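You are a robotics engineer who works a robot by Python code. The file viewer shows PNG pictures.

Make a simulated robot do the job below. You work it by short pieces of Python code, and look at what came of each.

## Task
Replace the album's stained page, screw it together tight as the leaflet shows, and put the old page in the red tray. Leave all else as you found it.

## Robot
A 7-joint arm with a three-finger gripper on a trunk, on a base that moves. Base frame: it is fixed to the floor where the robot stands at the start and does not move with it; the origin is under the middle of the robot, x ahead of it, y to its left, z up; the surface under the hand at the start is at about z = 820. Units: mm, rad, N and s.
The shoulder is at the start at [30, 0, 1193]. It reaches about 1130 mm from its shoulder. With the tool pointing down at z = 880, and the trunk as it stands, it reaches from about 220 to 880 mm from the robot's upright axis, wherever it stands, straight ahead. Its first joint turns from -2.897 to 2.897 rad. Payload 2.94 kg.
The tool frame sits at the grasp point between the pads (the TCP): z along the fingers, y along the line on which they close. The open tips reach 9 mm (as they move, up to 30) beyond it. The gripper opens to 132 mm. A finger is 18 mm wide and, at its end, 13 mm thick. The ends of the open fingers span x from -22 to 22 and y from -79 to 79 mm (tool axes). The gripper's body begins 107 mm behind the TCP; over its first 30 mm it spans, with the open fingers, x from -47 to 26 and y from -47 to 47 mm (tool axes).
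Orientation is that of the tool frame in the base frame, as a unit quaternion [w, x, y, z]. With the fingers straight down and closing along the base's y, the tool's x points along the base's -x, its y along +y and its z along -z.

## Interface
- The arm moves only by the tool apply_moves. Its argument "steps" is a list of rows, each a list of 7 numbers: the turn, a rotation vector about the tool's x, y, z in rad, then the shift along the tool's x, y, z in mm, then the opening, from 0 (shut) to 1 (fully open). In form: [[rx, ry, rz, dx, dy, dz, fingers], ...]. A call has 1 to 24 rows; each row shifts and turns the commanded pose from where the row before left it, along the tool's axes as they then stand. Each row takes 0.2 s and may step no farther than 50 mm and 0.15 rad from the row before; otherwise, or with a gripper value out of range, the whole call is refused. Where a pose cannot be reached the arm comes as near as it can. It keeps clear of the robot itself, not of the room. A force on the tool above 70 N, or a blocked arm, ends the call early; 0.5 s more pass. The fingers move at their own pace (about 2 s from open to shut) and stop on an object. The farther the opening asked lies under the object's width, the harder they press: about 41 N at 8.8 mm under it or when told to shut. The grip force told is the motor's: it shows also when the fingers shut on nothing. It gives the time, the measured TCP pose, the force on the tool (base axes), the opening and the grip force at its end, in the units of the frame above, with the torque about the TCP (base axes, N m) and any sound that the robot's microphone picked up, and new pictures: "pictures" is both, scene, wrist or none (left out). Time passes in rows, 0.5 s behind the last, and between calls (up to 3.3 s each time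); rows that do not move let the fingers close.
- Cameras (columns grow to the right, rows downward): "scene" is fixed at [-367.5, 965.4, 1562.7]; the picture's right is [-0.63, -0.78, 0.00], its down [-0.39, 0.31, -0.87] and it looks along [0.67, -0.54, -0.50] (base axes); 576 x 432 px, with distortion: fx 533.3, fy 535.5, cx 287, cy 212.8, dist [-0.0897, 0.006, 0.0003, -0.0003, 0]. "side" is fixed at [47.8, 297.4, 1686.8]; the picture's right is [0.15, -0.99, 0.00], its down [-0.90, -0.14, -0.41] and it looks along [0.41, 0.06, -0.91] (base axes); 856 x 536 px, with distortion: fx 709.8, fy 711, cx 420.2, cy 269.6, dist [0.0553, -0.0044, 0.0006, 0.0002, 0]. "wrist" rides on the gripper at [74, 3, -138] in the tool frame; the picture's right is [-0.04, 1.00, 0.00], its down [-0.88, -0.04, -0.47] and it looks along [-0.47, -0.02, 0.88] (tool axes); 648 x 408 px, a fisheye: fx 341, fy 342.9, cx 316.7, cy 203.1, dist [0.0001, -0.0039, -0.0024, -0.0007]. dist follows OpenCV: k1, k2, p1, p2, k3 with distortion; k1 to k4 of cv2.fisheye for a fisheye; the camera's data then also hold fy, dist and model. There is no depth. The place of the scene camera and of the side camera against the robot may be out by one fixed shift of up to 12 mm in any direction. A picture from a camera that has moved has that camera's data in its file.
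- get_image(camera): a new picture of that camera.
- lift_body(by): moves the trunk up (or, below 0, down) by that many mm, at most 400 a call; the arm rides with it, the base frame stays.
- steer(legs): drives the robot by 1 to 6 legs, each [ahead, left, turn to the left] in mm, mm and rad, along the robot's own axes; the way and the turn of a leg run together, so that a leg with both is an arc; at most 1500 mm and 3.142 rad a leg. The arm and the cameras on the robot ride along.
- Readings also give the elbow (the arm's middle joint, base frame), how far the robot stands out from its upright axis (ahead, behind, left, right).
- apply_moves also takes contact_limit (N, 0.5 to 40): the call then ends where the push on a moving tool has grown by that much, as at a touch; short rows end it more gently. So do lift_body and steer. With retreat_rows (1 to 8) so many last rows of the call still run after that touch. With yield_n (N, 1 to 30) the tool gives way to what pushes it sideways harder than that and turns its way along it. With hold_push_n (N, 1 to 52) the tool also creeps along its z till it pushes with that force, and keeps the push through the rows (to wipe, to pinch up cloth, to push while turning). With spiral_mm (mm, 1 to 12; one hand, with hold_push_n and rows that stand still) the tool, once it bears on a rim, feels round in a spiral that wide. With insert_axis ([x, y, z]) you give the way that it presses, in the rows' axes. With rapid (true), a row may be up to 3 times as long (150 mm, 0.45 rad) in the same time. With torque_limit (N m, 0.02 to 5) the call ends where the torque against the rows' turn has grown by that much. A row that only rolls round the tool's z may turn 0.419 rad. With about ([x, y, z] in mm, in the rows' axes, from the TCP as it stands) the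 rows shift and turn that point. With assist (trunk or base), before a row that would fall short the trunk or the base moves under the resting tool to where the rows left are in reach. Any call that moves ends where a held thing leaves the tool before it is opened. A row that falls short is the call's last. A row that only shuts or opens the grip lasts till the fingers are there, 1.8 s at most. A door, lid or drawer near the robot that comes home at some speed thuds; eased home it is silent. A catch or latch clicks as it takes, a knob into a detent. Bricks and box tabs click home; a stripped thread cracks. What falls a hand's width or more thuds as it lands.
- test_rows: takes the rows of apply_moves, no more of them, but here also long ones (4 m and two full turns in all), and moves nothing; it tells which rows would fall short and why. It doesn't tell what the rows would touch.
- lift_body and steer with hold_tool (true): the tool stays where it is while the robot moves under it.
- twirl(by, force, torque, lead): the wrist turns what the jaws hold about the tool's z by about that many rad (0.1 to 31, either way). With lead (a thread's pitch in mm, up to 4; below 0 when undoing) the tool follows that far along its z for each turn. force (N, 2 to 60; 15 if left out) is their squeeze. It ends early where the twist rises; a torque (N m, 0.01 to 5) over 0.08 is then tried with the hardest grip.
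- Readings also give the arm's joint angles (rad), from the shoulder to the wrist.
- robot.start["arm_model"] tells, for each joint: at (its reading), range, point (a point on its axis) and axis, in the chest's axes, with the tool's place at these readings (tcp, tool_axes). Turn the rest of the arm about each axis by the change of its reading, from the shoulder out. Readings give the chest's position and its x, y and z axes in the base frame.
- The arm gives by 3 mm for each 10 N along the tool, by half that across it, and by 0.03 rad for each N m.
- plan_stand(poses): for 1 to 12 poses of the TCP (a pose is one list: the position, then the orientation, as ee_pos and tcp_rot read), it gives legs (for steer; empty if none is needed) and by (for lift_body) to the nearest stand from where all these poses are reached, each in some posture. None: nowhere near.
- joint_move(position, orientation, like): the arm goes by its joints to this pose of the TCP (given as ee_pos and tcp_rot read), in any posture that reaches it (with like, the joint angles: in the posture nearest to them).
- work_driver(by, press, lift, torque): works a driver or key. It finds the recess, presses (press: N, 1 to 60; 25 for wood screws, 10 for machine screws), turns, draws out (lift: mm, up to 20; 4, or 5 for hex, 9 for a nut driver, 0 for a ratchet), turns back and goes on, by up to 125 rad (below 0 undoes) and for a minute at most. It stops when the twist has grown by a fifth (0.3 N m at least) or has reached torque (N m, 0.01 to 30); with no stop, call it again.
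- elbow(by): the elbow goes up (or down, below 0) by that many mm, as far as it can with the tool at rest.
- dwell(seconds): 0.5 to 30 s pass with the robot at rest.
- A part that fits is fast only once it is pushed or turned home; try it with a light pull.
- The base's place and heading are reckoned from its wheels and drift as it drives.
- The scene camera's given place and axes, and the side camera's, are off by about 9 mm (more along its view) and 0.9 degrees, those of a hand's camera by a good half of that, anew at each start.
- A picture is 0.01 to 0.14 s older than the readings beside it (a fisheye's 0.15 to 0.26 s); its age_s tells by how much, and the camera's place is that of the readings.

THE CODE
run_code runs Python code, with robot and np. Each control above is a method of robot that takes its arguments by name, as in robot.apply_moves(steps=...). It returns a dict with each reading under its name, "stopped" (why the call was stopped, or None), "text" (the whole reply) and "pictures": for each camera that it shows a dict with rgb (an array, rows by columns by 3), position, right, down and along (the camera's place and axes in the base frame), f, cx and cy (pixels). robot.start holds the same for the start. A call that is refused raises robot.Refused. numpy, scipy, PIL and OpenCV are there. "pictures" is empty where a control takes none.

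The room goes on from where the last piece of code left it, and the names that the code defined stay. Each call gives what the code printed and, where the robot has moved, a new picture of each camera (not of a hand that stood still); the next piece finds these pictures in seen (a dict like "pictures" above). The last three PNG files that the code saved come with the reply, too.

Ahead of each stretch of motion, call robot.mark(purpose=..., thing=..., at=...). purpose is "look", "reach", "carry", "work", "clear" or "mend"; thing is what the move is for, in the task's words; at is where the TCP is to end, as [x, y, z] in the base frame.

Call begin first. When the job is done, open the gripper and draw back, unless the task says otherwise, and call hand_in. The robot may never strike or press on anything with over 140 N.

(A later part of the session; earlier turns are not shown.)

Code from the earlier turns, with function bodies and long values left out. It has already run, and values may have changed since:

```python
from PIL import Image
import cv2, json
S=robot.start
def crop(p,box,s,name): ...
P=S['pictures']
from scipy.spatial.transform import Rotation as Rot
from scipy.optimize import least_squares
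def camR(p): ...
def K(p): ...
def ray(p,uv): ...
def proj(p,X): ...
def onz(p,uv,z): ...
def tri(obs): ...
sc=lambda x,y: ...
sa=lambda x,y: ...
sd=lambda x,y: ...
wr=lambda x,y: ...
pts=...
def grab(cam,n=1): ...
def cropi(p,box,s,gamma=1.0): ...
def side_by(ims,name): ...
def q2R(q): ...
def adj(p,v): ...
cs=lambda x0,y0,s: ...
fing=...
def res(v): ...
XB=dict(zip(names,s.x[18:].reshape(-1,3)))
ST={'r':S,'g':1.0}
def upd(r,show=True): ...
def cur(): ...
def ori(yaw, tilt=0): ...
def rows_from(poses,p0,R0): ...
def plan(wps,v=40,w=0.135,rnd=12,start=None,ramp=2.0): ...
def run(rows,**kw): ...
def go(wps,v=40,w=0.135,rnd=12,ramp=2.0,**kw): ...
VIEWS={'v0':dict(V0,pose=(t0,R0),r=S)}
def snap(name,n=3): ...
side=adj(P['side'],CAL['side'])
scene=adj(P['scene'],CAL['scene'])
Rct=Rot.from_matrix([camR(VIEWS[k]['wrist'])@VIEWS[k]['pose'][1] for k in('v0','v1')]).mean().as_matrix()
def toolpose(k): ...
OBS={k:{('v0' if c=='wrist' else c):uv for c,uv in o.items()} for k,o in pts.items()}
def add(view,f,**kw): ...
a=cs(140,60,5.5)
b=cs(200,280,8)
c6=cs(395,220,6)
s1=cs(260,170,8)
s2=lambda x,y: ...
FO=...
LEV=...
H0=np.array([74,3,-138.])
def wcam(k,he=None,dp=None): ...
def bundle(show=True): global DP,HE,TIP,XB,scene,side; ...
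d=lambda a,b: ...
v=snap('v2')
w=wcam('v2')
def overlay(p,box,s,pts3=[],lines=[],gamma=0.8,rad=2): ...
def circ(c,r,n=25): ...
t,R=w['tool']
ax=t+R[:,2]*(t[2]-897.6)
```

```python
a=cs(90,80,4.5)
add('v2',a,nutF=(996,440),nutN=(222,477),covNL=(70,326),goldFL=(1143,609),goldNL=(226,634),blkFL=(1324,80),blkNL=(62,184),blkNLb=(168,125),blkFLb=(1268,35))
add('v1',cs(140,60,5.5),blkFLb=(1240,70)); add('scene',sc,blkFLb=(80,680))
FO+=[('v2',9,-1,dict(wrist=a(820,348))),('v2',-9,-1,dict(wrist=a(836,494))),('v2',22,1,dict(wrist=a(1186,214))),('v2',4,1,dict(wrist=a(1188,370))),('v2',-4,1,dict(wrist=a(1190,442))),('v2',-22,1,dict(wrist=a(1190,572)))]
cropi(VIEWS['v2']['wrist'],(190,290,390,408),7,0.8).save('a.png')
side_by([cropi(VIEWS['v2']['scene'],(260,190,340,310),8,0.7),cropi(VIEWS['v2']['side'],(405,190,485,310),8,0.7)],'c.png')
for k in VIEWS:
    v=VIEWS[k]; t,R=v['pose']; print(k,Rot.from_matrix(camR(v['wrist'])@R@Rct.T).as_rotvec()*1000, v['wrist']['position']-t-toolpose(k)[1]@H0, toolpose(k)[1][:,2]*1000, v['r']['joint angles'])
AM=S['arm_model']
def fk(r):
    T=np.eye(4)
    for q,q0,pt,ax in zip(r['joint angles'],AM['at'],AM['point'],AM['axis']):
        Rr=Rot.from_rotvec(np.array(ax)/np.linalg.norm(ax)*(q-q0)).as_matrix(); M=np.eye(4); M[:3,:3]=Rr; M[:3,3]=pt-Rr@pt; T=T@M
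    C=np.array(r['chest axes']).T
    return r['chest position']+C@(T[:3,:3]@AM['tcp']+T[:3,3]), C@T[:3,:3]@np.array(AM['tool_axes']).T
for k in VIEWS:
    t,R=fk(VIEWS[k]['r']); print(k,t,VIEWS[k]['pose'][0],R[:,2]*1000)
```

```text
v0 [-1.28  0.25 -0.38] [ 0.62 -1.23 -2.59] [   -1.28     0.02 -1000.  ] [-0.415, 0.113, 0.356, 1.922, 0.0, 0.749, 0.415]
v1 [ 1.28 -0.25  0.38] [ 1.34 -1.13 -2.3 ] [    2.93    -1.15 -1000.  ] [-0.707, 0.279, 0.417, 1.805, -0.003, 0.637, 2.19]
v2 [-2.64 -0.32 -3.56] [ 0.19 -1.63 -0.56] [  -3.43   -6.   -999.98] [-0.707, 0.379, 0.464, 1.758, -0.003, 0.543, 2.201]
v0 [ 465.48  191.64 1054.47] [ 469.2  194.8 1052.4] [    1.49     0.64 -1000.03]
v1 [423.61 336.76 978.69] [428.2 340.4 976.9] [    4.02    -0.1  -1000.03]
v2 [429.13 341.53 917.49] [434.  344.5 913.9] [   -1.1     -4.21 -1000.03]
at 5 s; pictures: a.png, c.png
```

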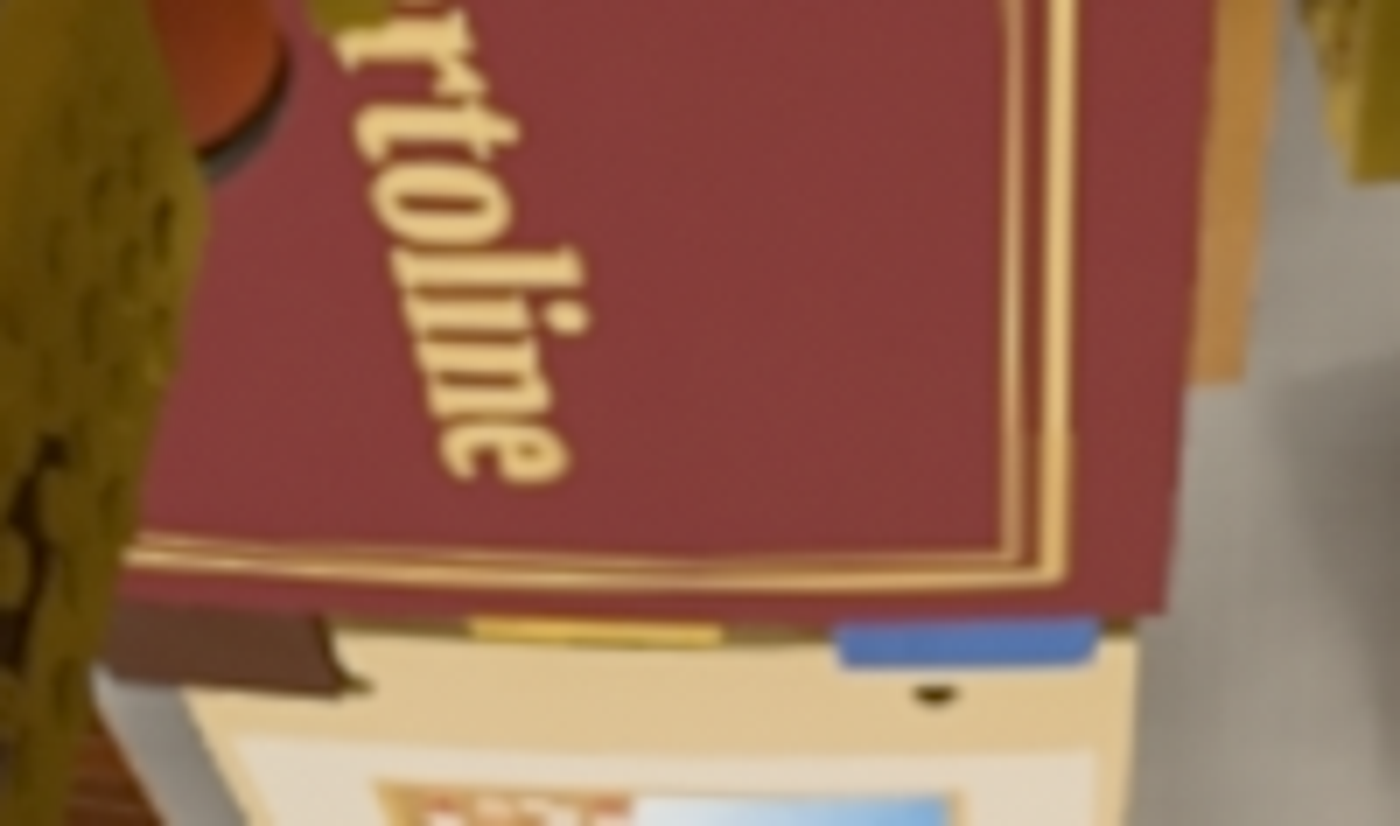

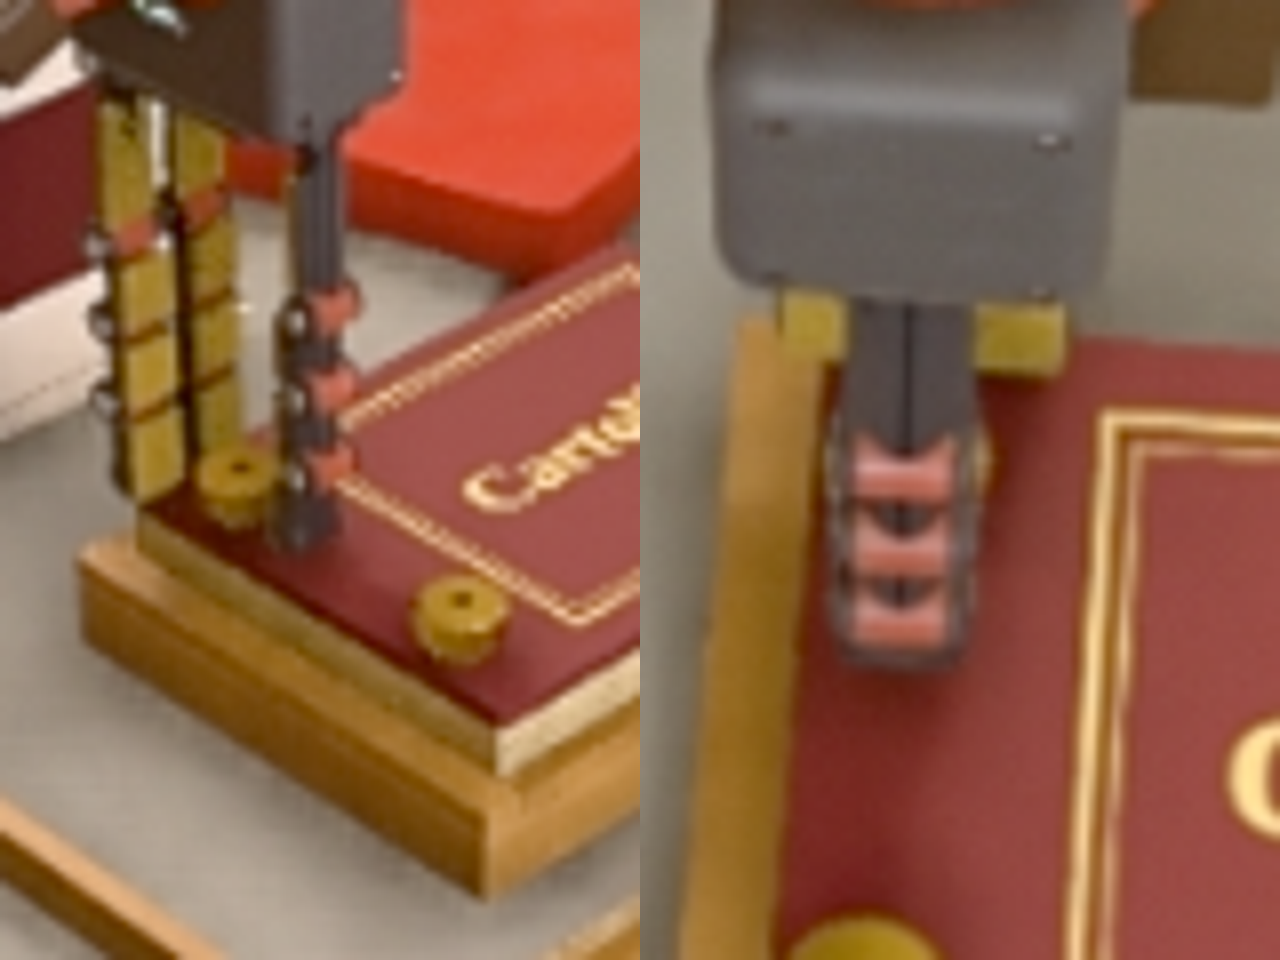

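```python
OFF=np.array([0.7,-1.3,-1.8])
def toolpose(k):
    v=VIEWS[k]; R=camR(v['wrist']).T@Rct; return v['wrist']['position']-R@H0-OFF, R
b=cs(190,290,7)
add('v2',b,covFR=(1166,611),goldFR=(1068,581),holeF=(935,695),blueF=(1095,662),blueN=(842,670),yelF=(722,647),brnF=(340,697),newFL=(1141,632))
s1=cs(260,190,8)
FO+=[('v2',22,1,dict(scene=s1(138,504))),('v2',4,1,dict(scene=s1(184,486)))]
LEV.append(['blkFLb','blkNLb'])
bundle()
w=wcam('v2',HE,DP['v2']); t,R=w['tool']; print(t,R[:,2]*1000,'nut in tool',R.T@(XB['nutF']-t))
```

```text
scene rms 0.2930147581875706 [('covNL', array([-0., -1.]))]
side rms 0.28032456987366283 [('covNL', array([-0.2, -1.1]))]
v0 rms 0.2885878195078699 [('goldFR', array([-0.9,  0.4]))]
v1 rms 0.48774560151396357 [('blkNLb', array([-2.9,  0.2])), ('goldNR', array([ 0.3, -1. ]))]
v2 rms 0.2810445663816002 [('covNL', array([-0.9,  0.7]))]
finger v0 -9 -1 wrist [-0.31  3.08]
finger v1 -22 1 wrist [-0.44  2.52]
finger v2 -9 -1 wrist [ 0.03 -1.26]
finger v2 4 1 scene [-0.14 -1.46]
cost 79.31957038013704 HE [-6.37  1.29 11.86] [-0.15 -0.48  0.09] scene [-5.76 19.06 15.24] [ 0.19 -0.6   0.31] side [-1.01  9.83 -4.12] [ 0.02 -0.01  0.06] tip {'v0': array([-0.67,  0.54]), 'v1': array([-0.24,  0.22]), 'v2': array([0.44, 0.01])} ins 0.4669575846195033
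v0 [0.41 0.12 0.22] [ 0.55 -0.27 -0.68]
v1 [-0.24  0.12 -1.2 ] [ 0.99 -0.68 -0.65]
v2 [-0.1  -0.38  0.5 ] [-0.86  0.91  1.29]
nutF [432.09 344.75 896.59]
nutN [342.46 338.23 896.73]
covFL [459.96 362.05 881.55]
covNL [312.58 350.85 881.14]
covFR [475.73 152.88 881.3 ]
covNR [327.6 141.9 881.5]
goldFL [450.69 316.27 881.57]
goldFR [462.42 162.   881.72]
newFL [480.39 100.56 853.05]
newFR [ 495.15 -108.7   853.09]
newNR [ 346.59 -119.13  853.1 ]
newNL [330.67  90.62 853.13]
holeF [451.24  83.28 853.2 ]
holeN [361.6   76.74 853.17]
blueF [469.85 128.36 874.27]
ntabF [ 439.2  -136.92  853.14]
ntabN [ 405.37 -138.7   853.16]
rail1F [447.84 460.04 846.66]
rail2F [438.61 579.15 846.66]
goldNL [327.8  306.74 881.57]
blkFL [469.64 377.32 860.52]
blkNL [301.17 364.58 860.56]
blkNLb [301.4  364.46 829.2 ]
goldNR [339.01 153.39 881.66]
blueN [436.28 126.1  874.31]
yelF [420.33 125.03 870.67]
yelN [386.13 122.44 870.79]
brnF [369.57 121.75 881.45]
brnN [337.57 119.21 881.47]
blkFLb [467.53 377.14 829.27]
[433.39 343.79 915.63] [  -4.33   -6.87 -999.97] nut in tool [ 1.19 -1.13 19.04]
at 5 s; pictures: none, as the robot has not moved
```

```python
def campose():
    p=robot.get_image(camera='wrist')['pictures']['wrist']; R=camR(p).T@Rct; return p['position']-R@H0-OFF,R
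def cur(): return campose()
robot.mark(purpose='work',thing='far nut: unscrew it',at=[432.1,344.8,915])
rows=rows_from([(np.array([432.1,344.8,915.0]),ori(-85),32/132)],t,R)
run(rows)
r=upd(robot.twirl(by=-12.57,force=20,torque=1.0,lead=-1.0)); print(r['text'])
v=snap('v3'); cropi(v['wrist'],(150,70,490,280),4.5,0.8).save('a.png')
```

```text
t 6.0 pos [431.8, 343.4, 914.6] yaw -84.89 z [    2.8     0.1 -1000. ] F [0.1, 0.1, -0.3] T [0.04, 0.01, -0.02] gap 32.0 gf 0.1 stop None
t 33.1 pos [432.7, 344.3, 917.4] yaw 96.16 z [   -4.5     4.  -1000. ] F [0.3, -0.5, 0.3] T [-0.02, 0.01, 0.01] gap 35.4 gf 0.0 stop None
time: 33.1
ee_pos: [432.7, 344.3, 917.4]
tcp_rot: [0.0, 0.744, -0.668, -0.003]
force: [0.3, -0.5, 0.3]
mean force: [0.57, 0.77, -2.08]
wrist_torque: [-0.02, 0.01, 0.01]
finger_gap: 35.4
grasp_force: 0.0
joint angles: [-0.705, 0.304, 0.592, 1.677, 0.01, 0.567, -0.981]
elbow: [235.2, 172.9, 1513.8]
trunk travel left (down, up): [-257.0, 283.0]
robot x, y, heading: [0.3, -3.0, -0.002]
stands out: [501.0, 270.0, 410.0, 270.0]
chest position: [4.0, 3.9, 1192.2]
chest axes: [[1.0, 0.0, -0.0037], [0.0, 1.0, -0.0036], [0.0037, 0.0036, 1.0]]
fingers rolled: -12.566
strokes: 5
at 33 s; pictures: scene, wrist, side, a.png
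```

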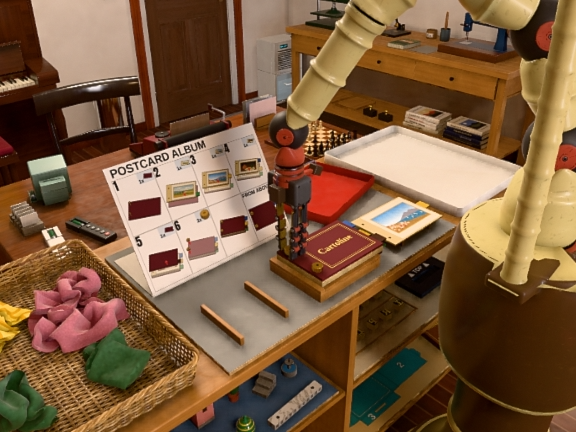

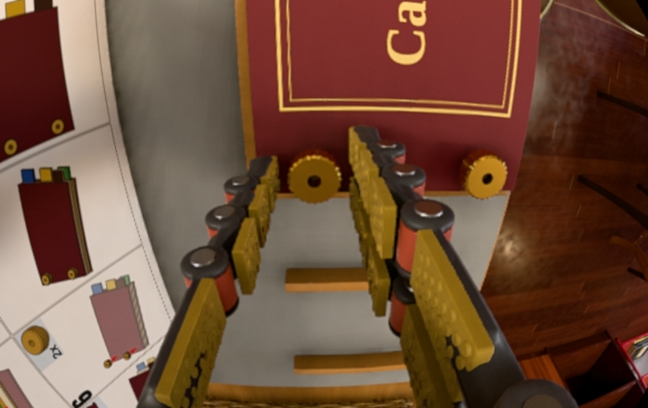

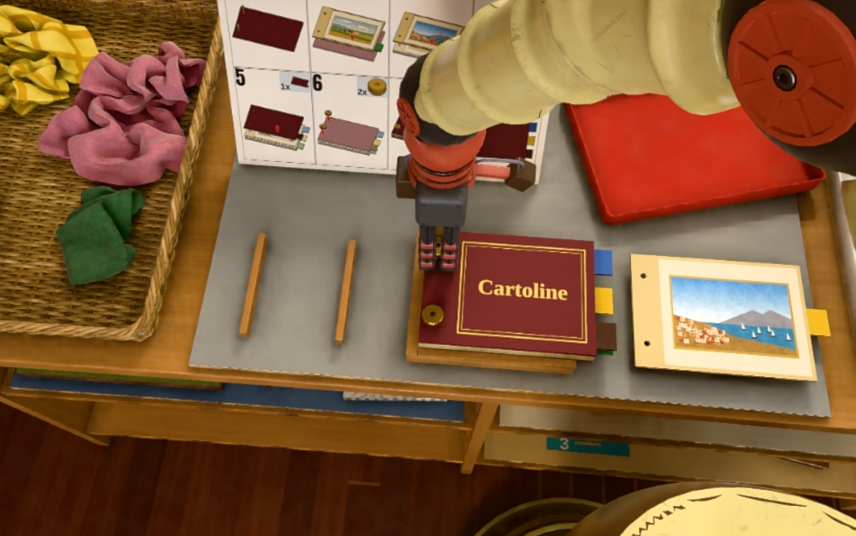

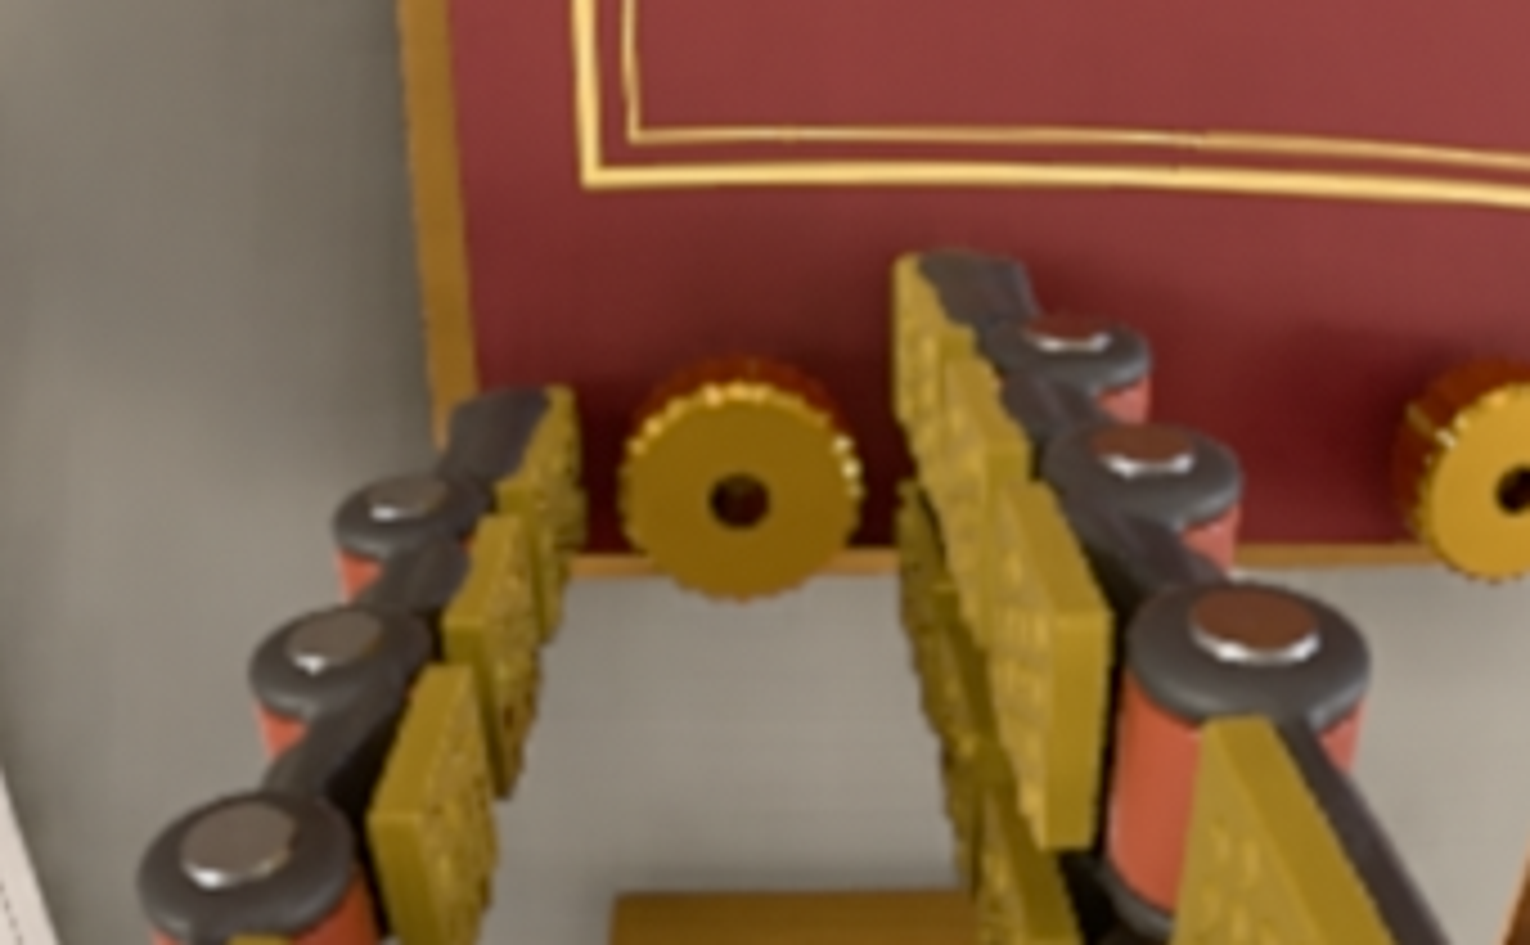

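```python
cropi(VIEWS['v3']['wrist'],(230,70,550,390),4.5,0.8).save('a.png')
side_by([cropi(VIEWS['v3']['scene'],(260,190,340,310),8,0.7),cropi(VIEWS['v3']['side'],(405,190,485,310),8,0.7)],'c.png')
```

```text
at 33 s; pictures: a.png, c.png
```

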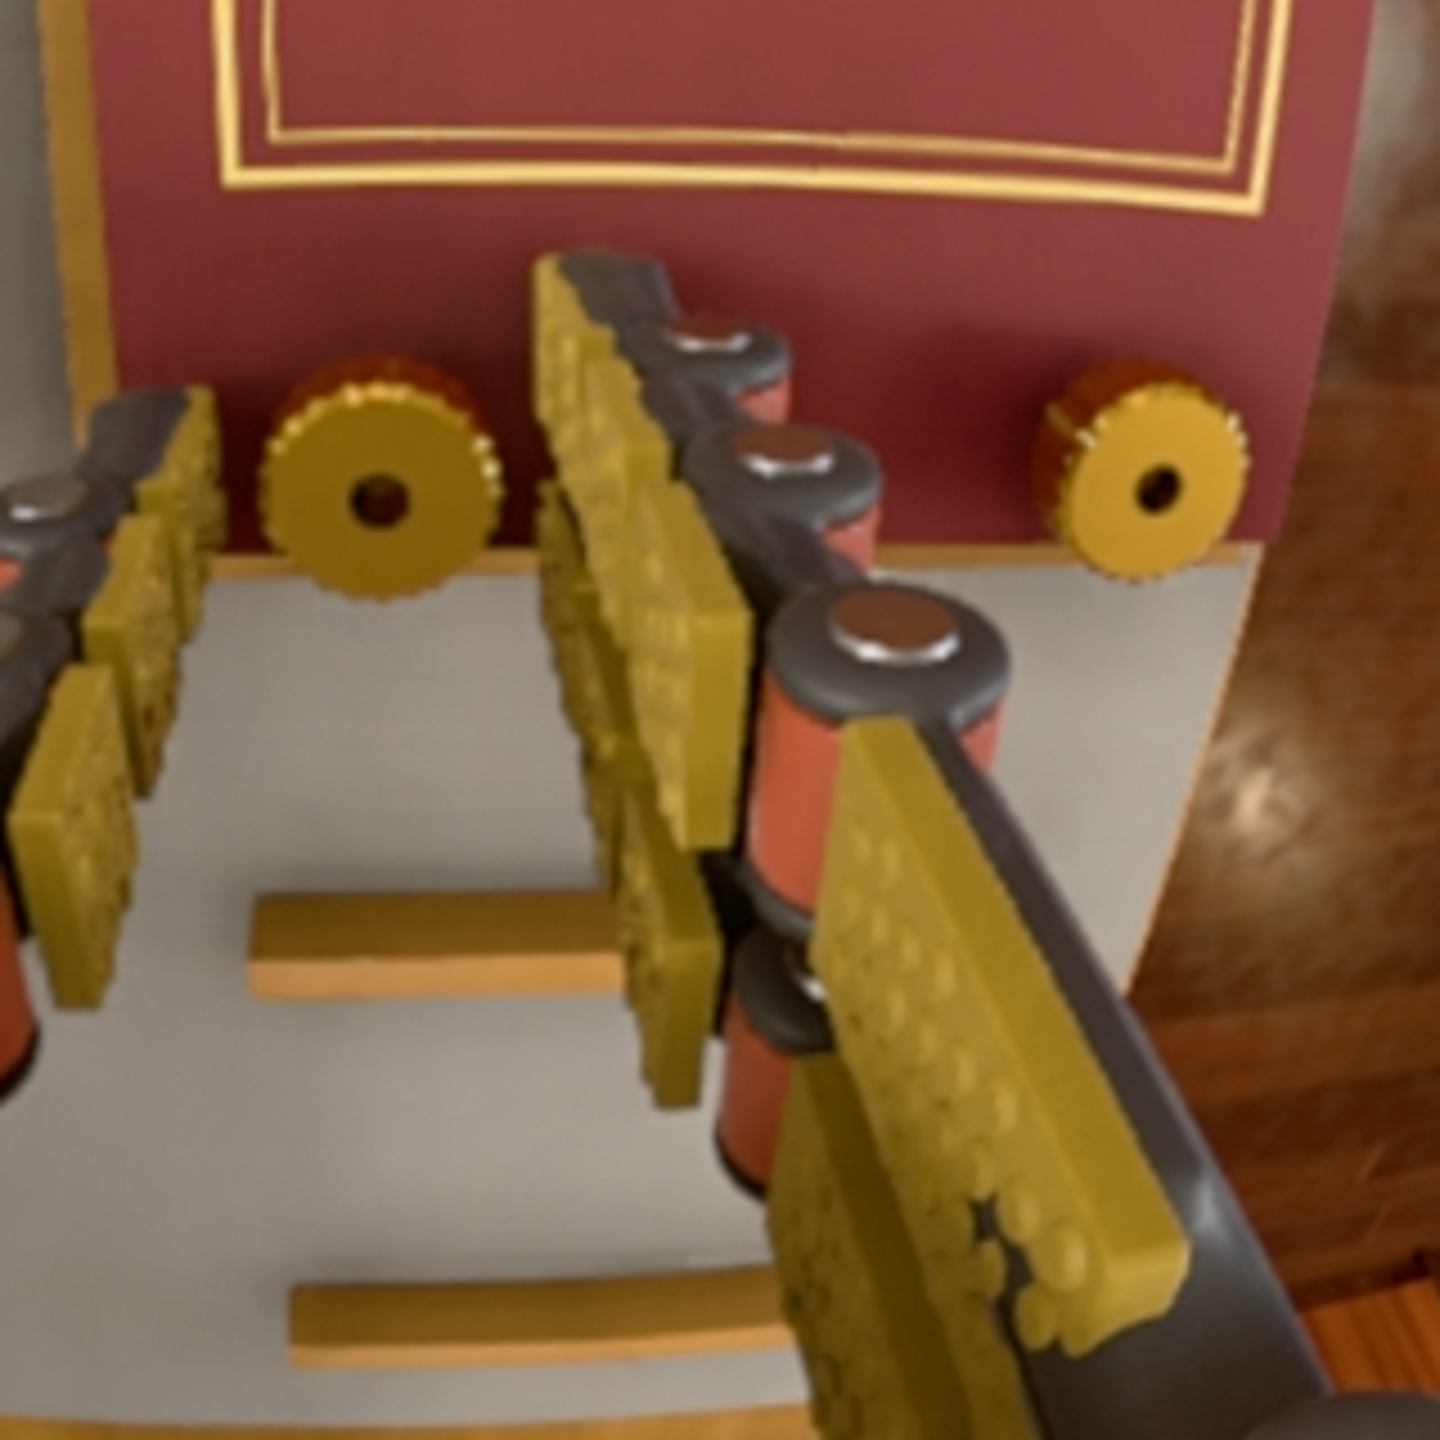

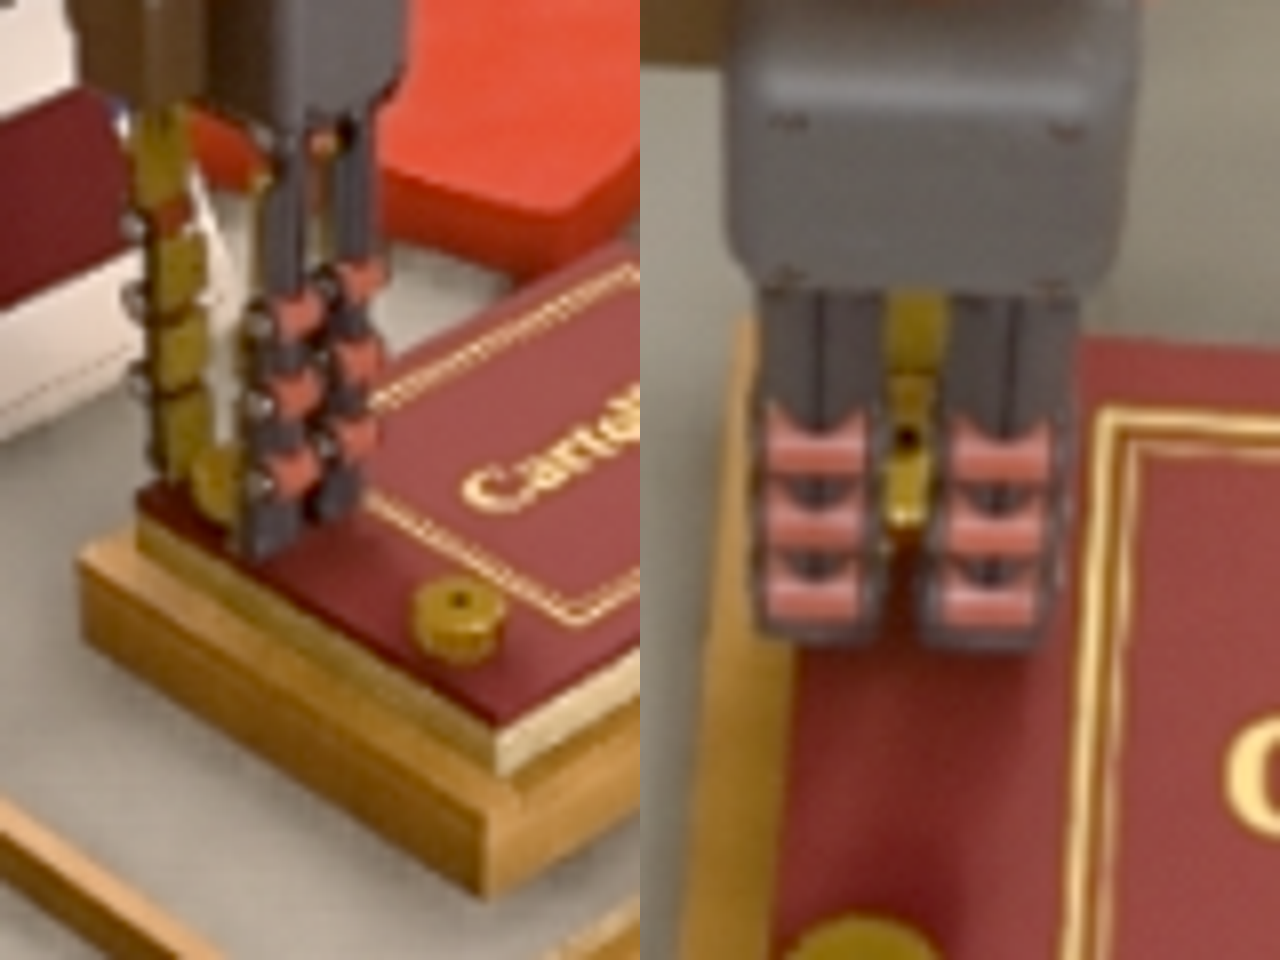

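```python
a=cs(230,70,4.5)
add('v3',a,nutN=(1158,489),covNL=(1278,541),goldFL=(224,187),goldNL=(1264,216),nutF3=(380,501),rail1F=(251,999),rail2F=(291,1366))
add('side',cs(405,190,8),nutF3=(907-640,438))
FO+=[('v3',9,-1,dict(wrist=a(213,390))),('v3',-9,-1,dict(wrist=a(227,537))),('v3',22,1,dict(wrist=a(533,257))),('v3',4,1,dict(wrist=a(536,415))),('v3',-4,1,dict(wrist=a(539,484))),('v3',-22,1,dict(wrist=a(541,617)))]
bundle()
w=wcam('v3',HE,DP['v3']); t,R=w['tool']; print(t,R[:,2]*1000,'nut in tool',R.T@(XB['nutF3']-t))
dd=ray(w,a(380,501)); k=np.linalg.lstsq(dd[:2,None],(XB['nutF']-w['position'])[:2],rcond=None)[0]; print(w['position']+k*dd)
```

```text
scene rms 0.3032353675134577 [('covNL', array([ 0.2, -0.8]))]
side rms 0.3092841402312495 [('rail1F', array([-1. , -0.8])), ('rail2F', array([-0.3, -0.9]))]
v0 rms 0.3885865178066265 [('goldFR', array([-0.9,  0.4])), ('rail1F', array([1.3, 0.2])), ('rail2F', array([1. , 0.1]))]
v1 rms 0.4822209025785539 [('blkNLb', array([-2.8,  0.2])), ('goldNR', array([ 0.3, -0.9]))]
v2 rms 0.34904674543311653 [('covNL', array([-1.1,  1. ]))]
v3 rms 1.0038779625946241 [('covNL', array([-1.4,  0.2])), ('rail1F', array([ 0.5, -3.1])), ('rail2F', array([ 0.6, -1.3]))]
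finger v0 -9 -1 wrist [-0.26  3.5 ]
finger v1 -22 1 wrist [-0.41  2.31]
finger v2 4 1 scene [-0.12 -1.72]
finger v3 22 1 wrist [0.55 1.32]
cost 103.54510706068383 HE [-5.53  1.43 10.26] [-0.15 -0.37  0.17] scene [-21.34  31.95  26.61] [ 0.25 -0.6   0.27] side [-8.06  7.2   9.14] [0.18 0.06 0.06] tip {'v0': array([-0.06,  1.61]), 'v1': array([0.86, 0.57]), 'v2': array([1.43, 0.32]), 'v3': array([1.54, 0.21])} ins 0.25704033489999806
v0 [ 0.58 -2.44  1.15] [ 1.36 -0.77 -0.51]
v1 [-0.67  0.6  -1.13] [ 0.99 -0.01 -0.49]
v2 [-0.46  0.3  -0.61] [-0.99  1.18  1.29]
v3 [ 0.16 -1.76 -2.23] [-0.88 -0.34 -0.35]
nutF [431.69 345.12 893.78]
nutN [340.23 338.5  893.86]
covFL [460.11 362.81 878.54]
covNL [309.26 351.28 877.91]
covFR [475.89 149.7  878.28]
covNR [324.92 138.46 878.49]
goldFL [450.66 316.21 878.61]
goldFR [462.34 158.98 878.7 ]
newFL [480.57  96.39 849.29]
newFR [ 495.29 -116.55  849.33]
newNR [ 344.02 -127.25  849.33]
newNL [328.05  86.24 849.37]
holeF [450.85  78.8  849.44]
holeN [359.51  72.16 849.4 ]
blueF [469.88 124.69 871.  ]
ntabF [ 438.3  -145.28  849.38]
ntabN [ 403.87 -147.11  849.39]
rail1F [447.56 463.6  845.02]
rail2F [438.34 584.37 845.02]
goldNL [325.24 306.79 878.73]
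blkFL [470.01 378.44 857.19]
blkNL [298.06 365.61 857.24]
blkNLb [298.26 365.55 825.17]
goldNR [336.55 150.18 878.66]
blueN [435.67 122.41 871.04]
yelF [419.41 121.34 867.32]
yelN [384.56 118.7  867.44]
brnF [367.67 118.06 878.42]
brnN [335.05 115.4  878.45]
blkFLb [467.87 378.3  825.23]
nutF3 [431.92 345.07 896.52]
[432.3  344.41 916.56] [  -6.33    1.14 -999.98] nut in tool [-0.66  0.18 20.04]
[431.89 345.13 896.29]
at 33 s; pictures: none, as the robot has not moved
```

```python
r=upd(robot.twirl(by=-31,force=20,torque=1.0,lead=-1.25)); print(r['text'])
v=snap('v4'); cropi(v['wrist'],(150,70,490,280),4.5,0.8).save('a.png'); print(toolpose('v4'))
```

```text
t 71.9 pos [431.7, 344.4, 925.4] yaw -173.58 z [  -3.4  -10.2 -999.9] F [0.5, -0.1, 0.1] T [-0.02, 0.02, 0.0] gap 23.6 gf 40.6 stop it has come off its thread and is still held
time: 71.9
ee_pos: [431.7, 344.4, 925.4]
tcp_rot: [0.005, 0.998, 0.056, -0.002]
force: [0.5, -0.1, 0.1]
wrist_torque: [-0.02, 0.02, 0.0]
finger_gap: 23.6
grasp_force: 40.6
joint angles: [-0.712, 0.271, 0.627, 1.648, -0.009, 0.599, -2.534]
elbow: [226.0, 169.4, 1519.0]
trunk travel left (down, up): [-257.0, 283.0]
robot x, y, heading: [0.3, -3.0, -0.002]
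stands out: [528.0, 270.0, 414.0, 270.0]
chest position: [4.0, 4.0, 1192.2]
chest axes: [[1.0, 0.0, -0.0037], [0.0, 1.0, -0.0037], [0.0037, 0.0037, 1.0]]
fingers rolled: -14.137
strokes: 6
stopped: it has come off its thread and is still held
(array([430.34, 347.02, 926.22]), array([[ 0.99,  0.11, -0.  ],
       [ 0.11, -0.99, -0.01],
       [-0.  ,  0.01, -1.  ]]))
at 72 s; pictures: scene, wrist, side, a.png
```

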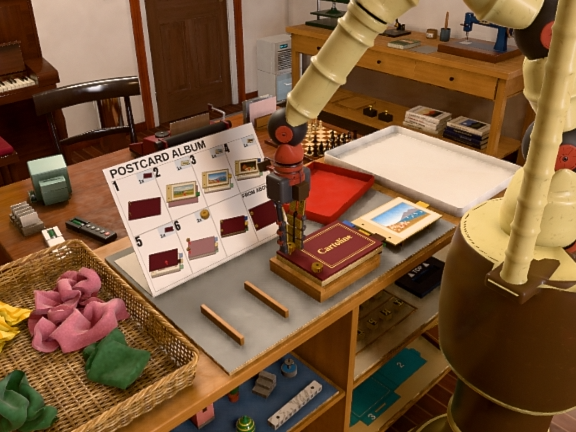

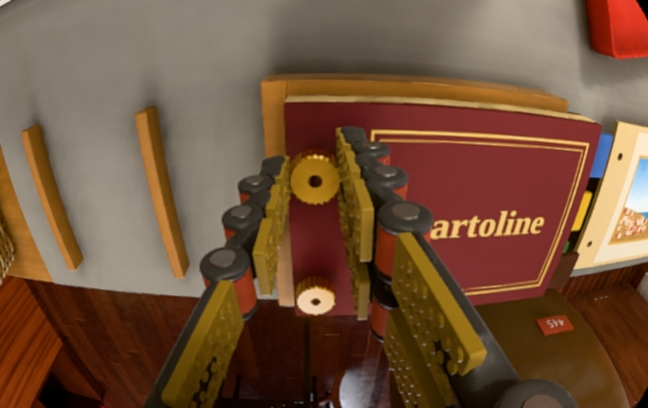

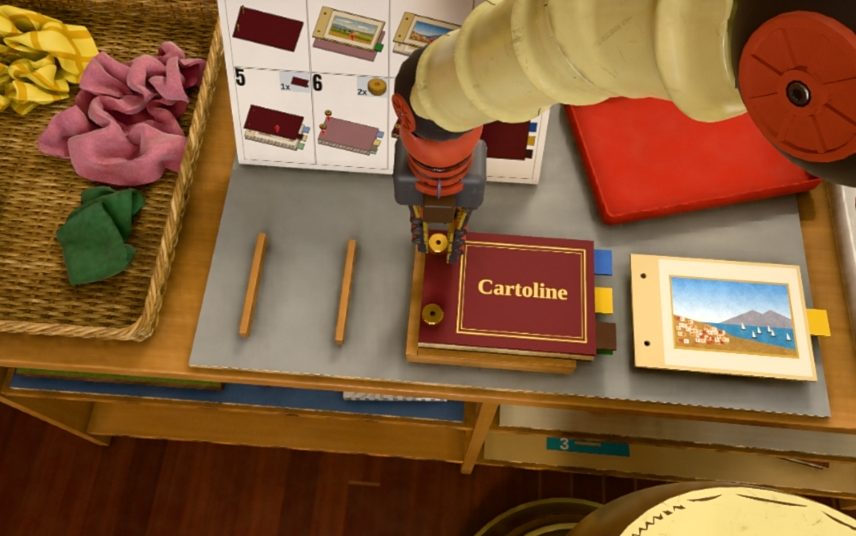

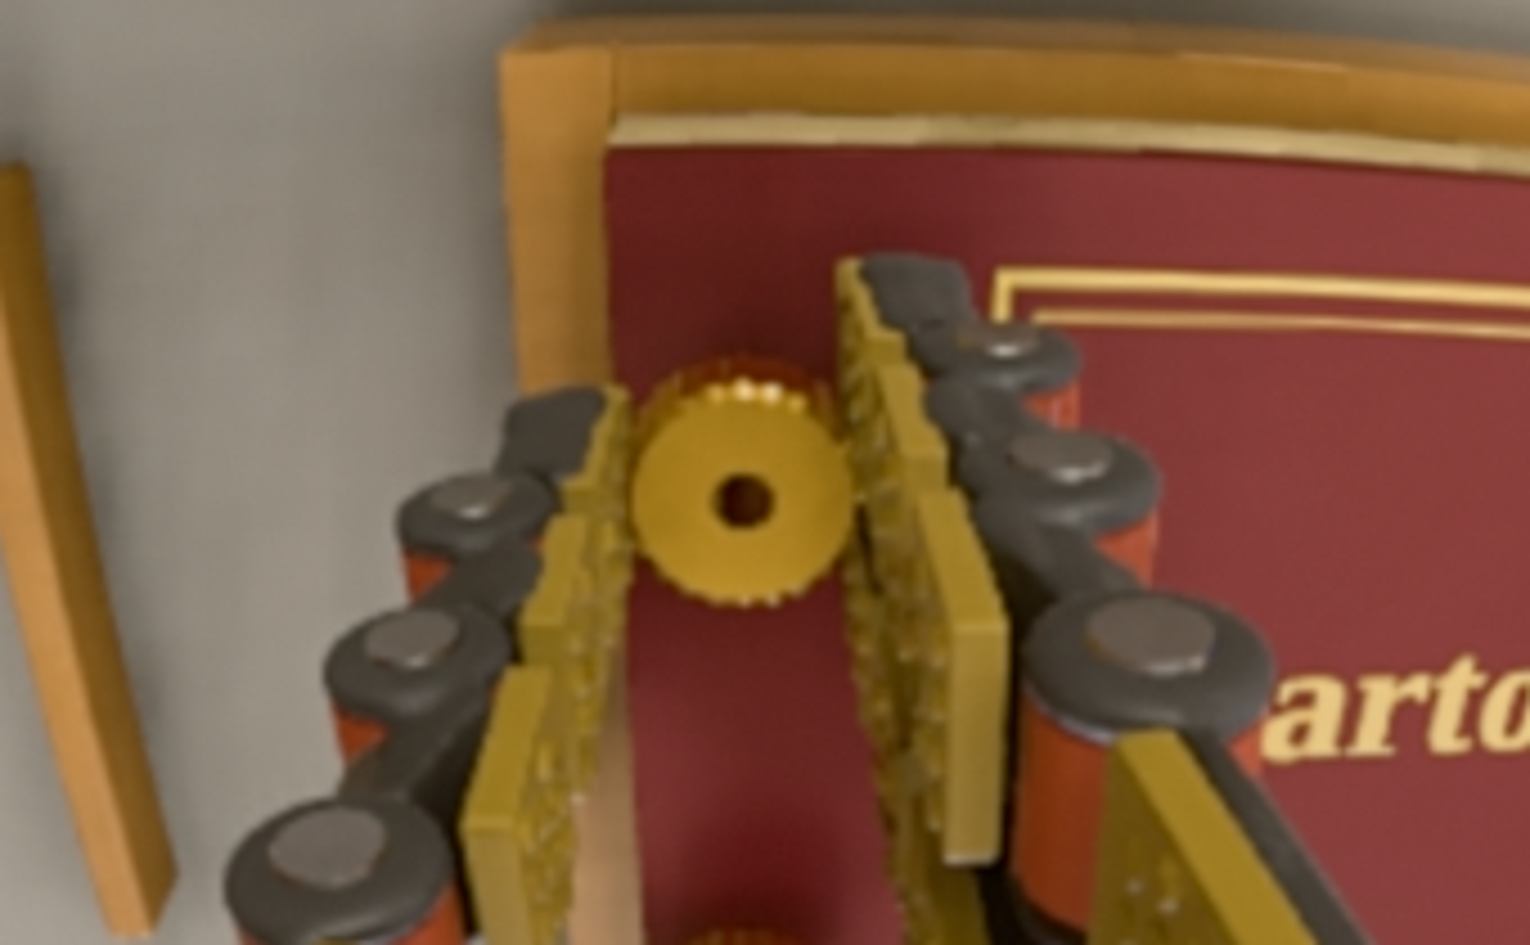

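```python
ST['g']=0.0
robot.mark(purpose='carry',thing='far nut: set it on the mat',at=[517,390,863])
t,R=cur()
r=go([(t+[0,0,22],None,0),((517,390,940),ori(125),0),((517,390,874),ori(95),0)],v=35,rnd=8)
r=go([((517,390,855),ori(95),0)],v=2.5,ramp=0,contact_limit=3); print(r['text']); print(cur())
v=snap('v5'); cropi(v['wrist'],(0,0,648,408),2.4,0.8).save('a.png')
side_by([cropi(v['scene'],(230,200,340,310),7,0.7),cropi(v['side'],(365,170,475,340),6,0.7)],'c.png')
```

```text
t 75.2 pos [519.3, 389.9, 874.1] yaw 95.19 z [    1.3     1.5 -1000. ] F [-0.1, -0.7, -1.2] T [0.0, -0.02, 0.0] gap 23.6 gf 41.2 stop None
t 77.2 pos [518.5, 388.5, 861.1] yaw 95.27 z [   -1.3    -1.5 -1000. ] F [-0.3, 0.0, 0.7] T [-0.01, 0.0, 0.0] gap 23.6 gf 40.4 stop stopped in row 7: the force on the tool changed by as much as was asked; the commanded pose now lies on the row's line, as far along as the tool got
time: 77.2
ee_pos: [518.5, 388.5, 861.1]
tcp_rot: [0.001, 0.739, -0.674, 0.0]
force: [-0.3, 0.0, 0.7]
wrist_torque: [-0.01, 0.0, 0.0]
finger_gap: 23.6
grasp_force: 40.4
joint angles: [-0.67, 0.553, 0.576, 1.372, 0.002, 0.632, -0.991]
elbow: [292.9, 210.7, 1441.5]
joints allow a turn about the tool's z of: [3.84, -1.92]
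trunk travel left (down, up): [-257.0, 283.0]
robot x, y, heading: [0.3, -3.0, -0.002]
stands out: [585.0, 270.0, 454.0, 270.0]
chest position: [5.5, 4.9, 1192.0]
chest axes: [[1.0, 0.0, -0.0045], [0.0, 1.0, -0.0041], [0.0045, 0.0041, 1.0]]
stopped in row 7: the force on the tool changed by as much as was asked; the commanded pose now lies on the row's line, as far along as the tool got
(array([518.04, 389.74, 862.39]), array([[ 0.09, -1.  , -0.  ],
       [-1.  , -0.09, -0.  ],
       [ 0.  ,  0.  , -1.  ]]))
at 77 s; pictures: scene, wrist, side, a.png, c.png
```

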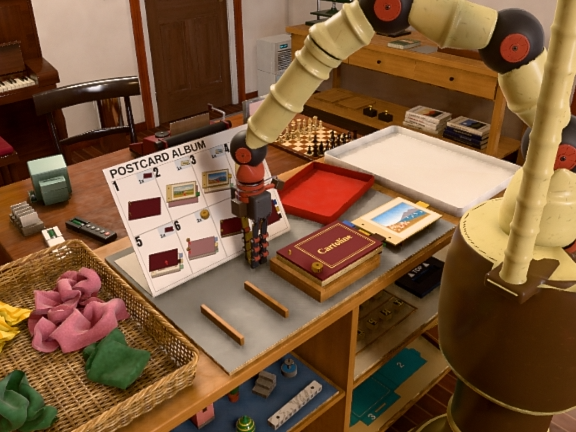

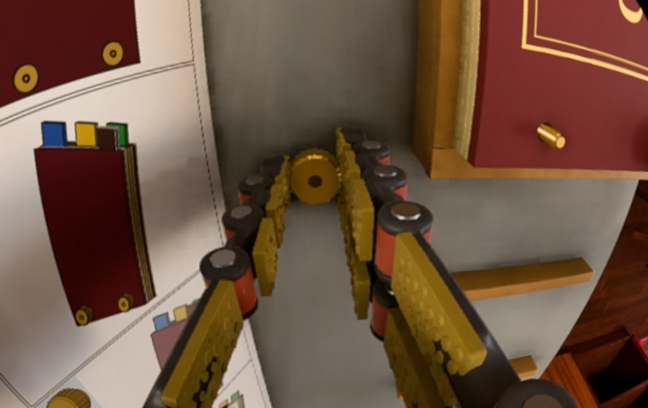

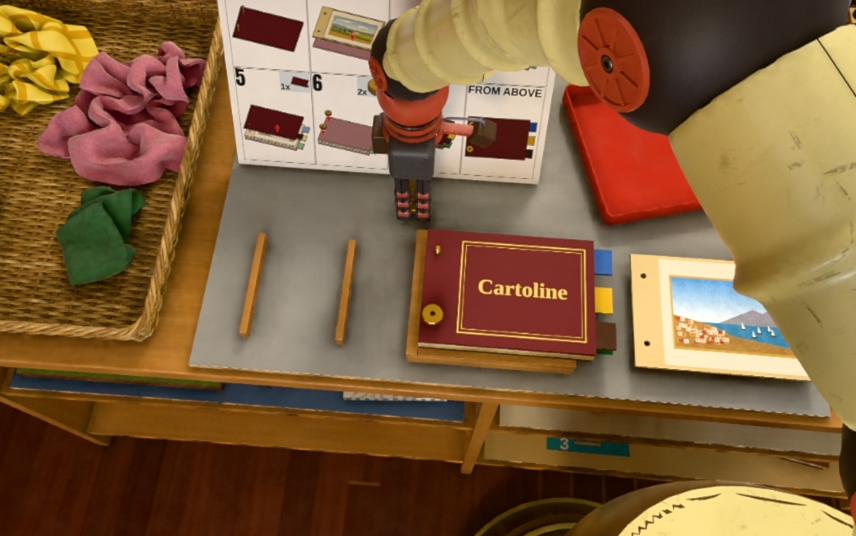

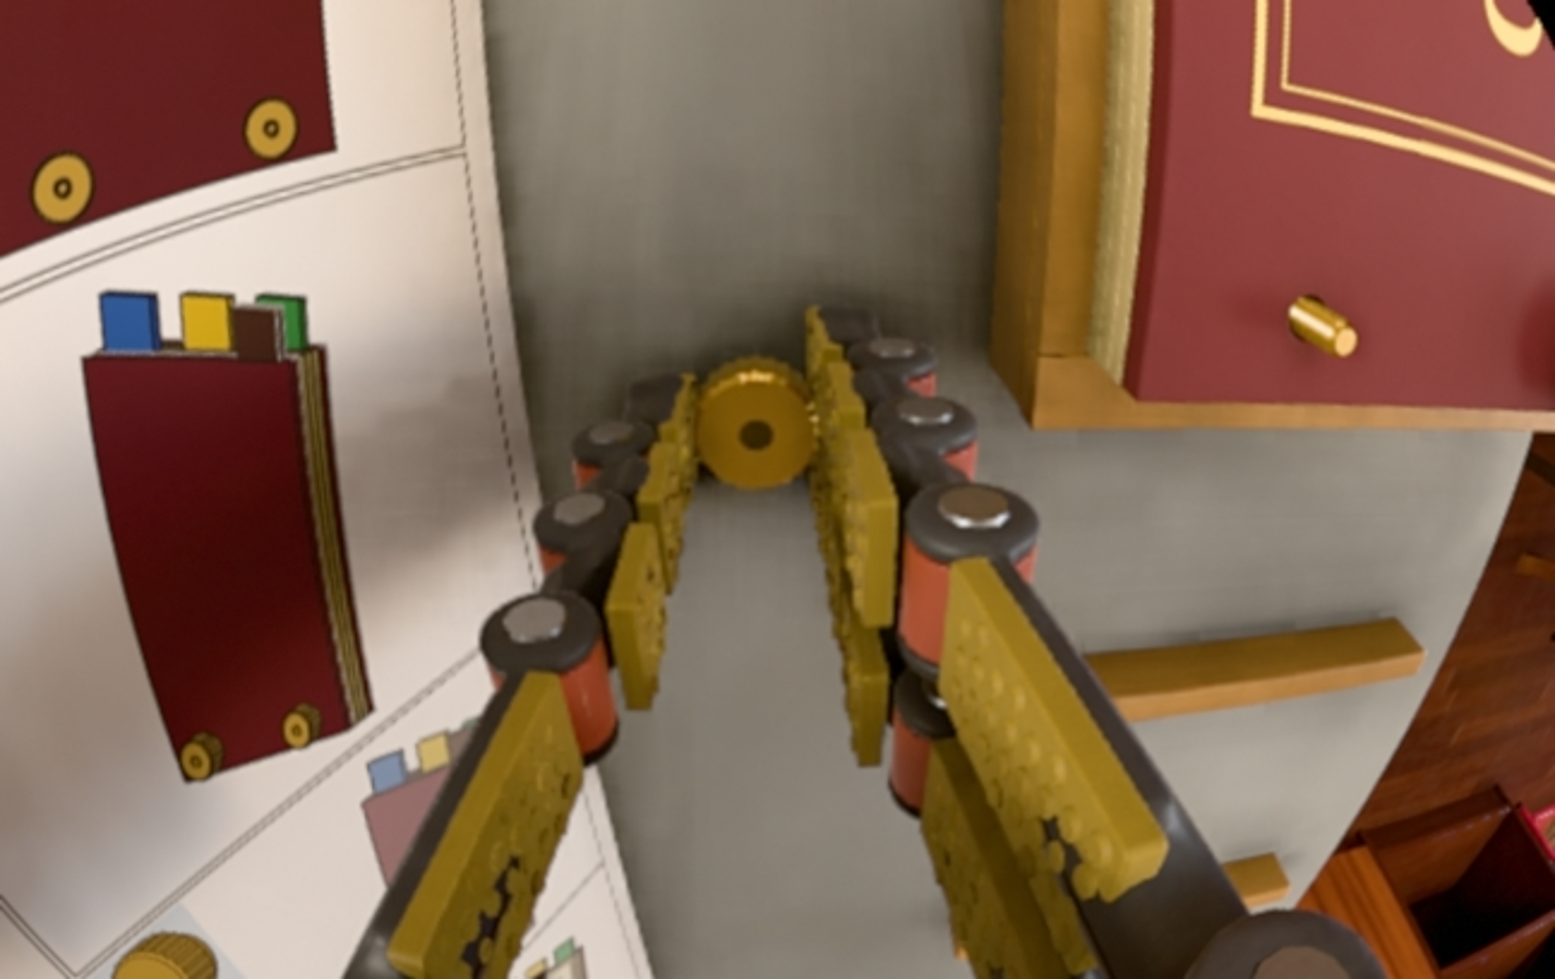

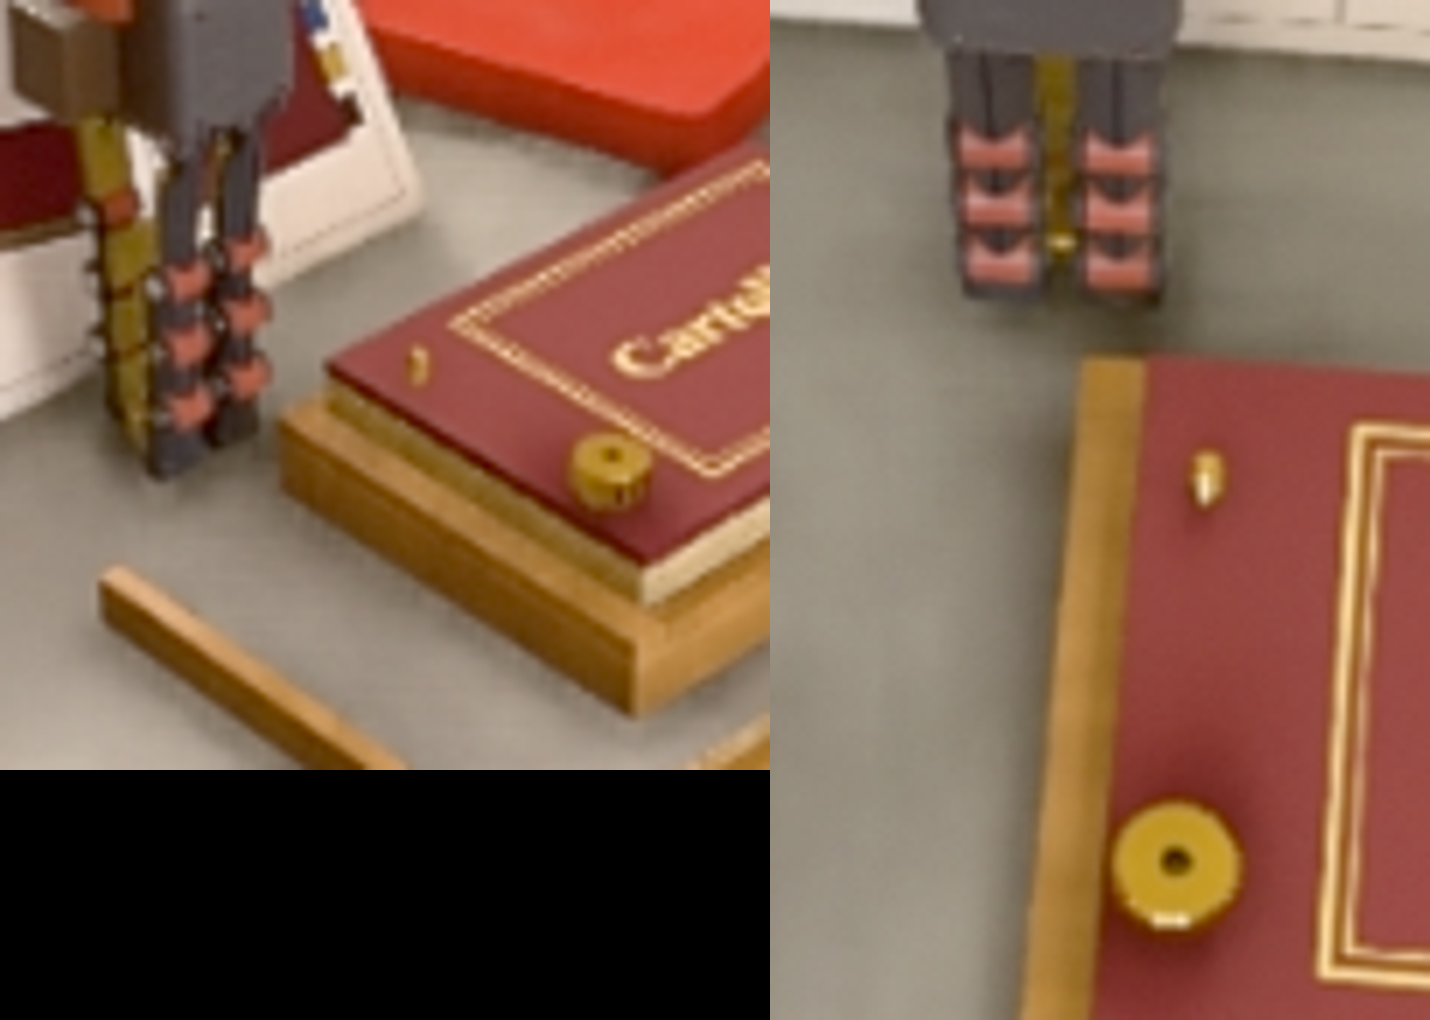

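```python
v=VIEWS['v5']
cropi(v['wrist'],(405,0,648,200),6,0.8).save('a.png')
cropi(VIEWS['v4']['wrist'],(450,70,648,320),5,0.8).save('b.png')
cropi(VIEWS['v4']['wrist'],(0,60,380,330),4,0.8).save('c.png')
```

```text
at 77 s; pictures: a.png, b.png, c.png
```

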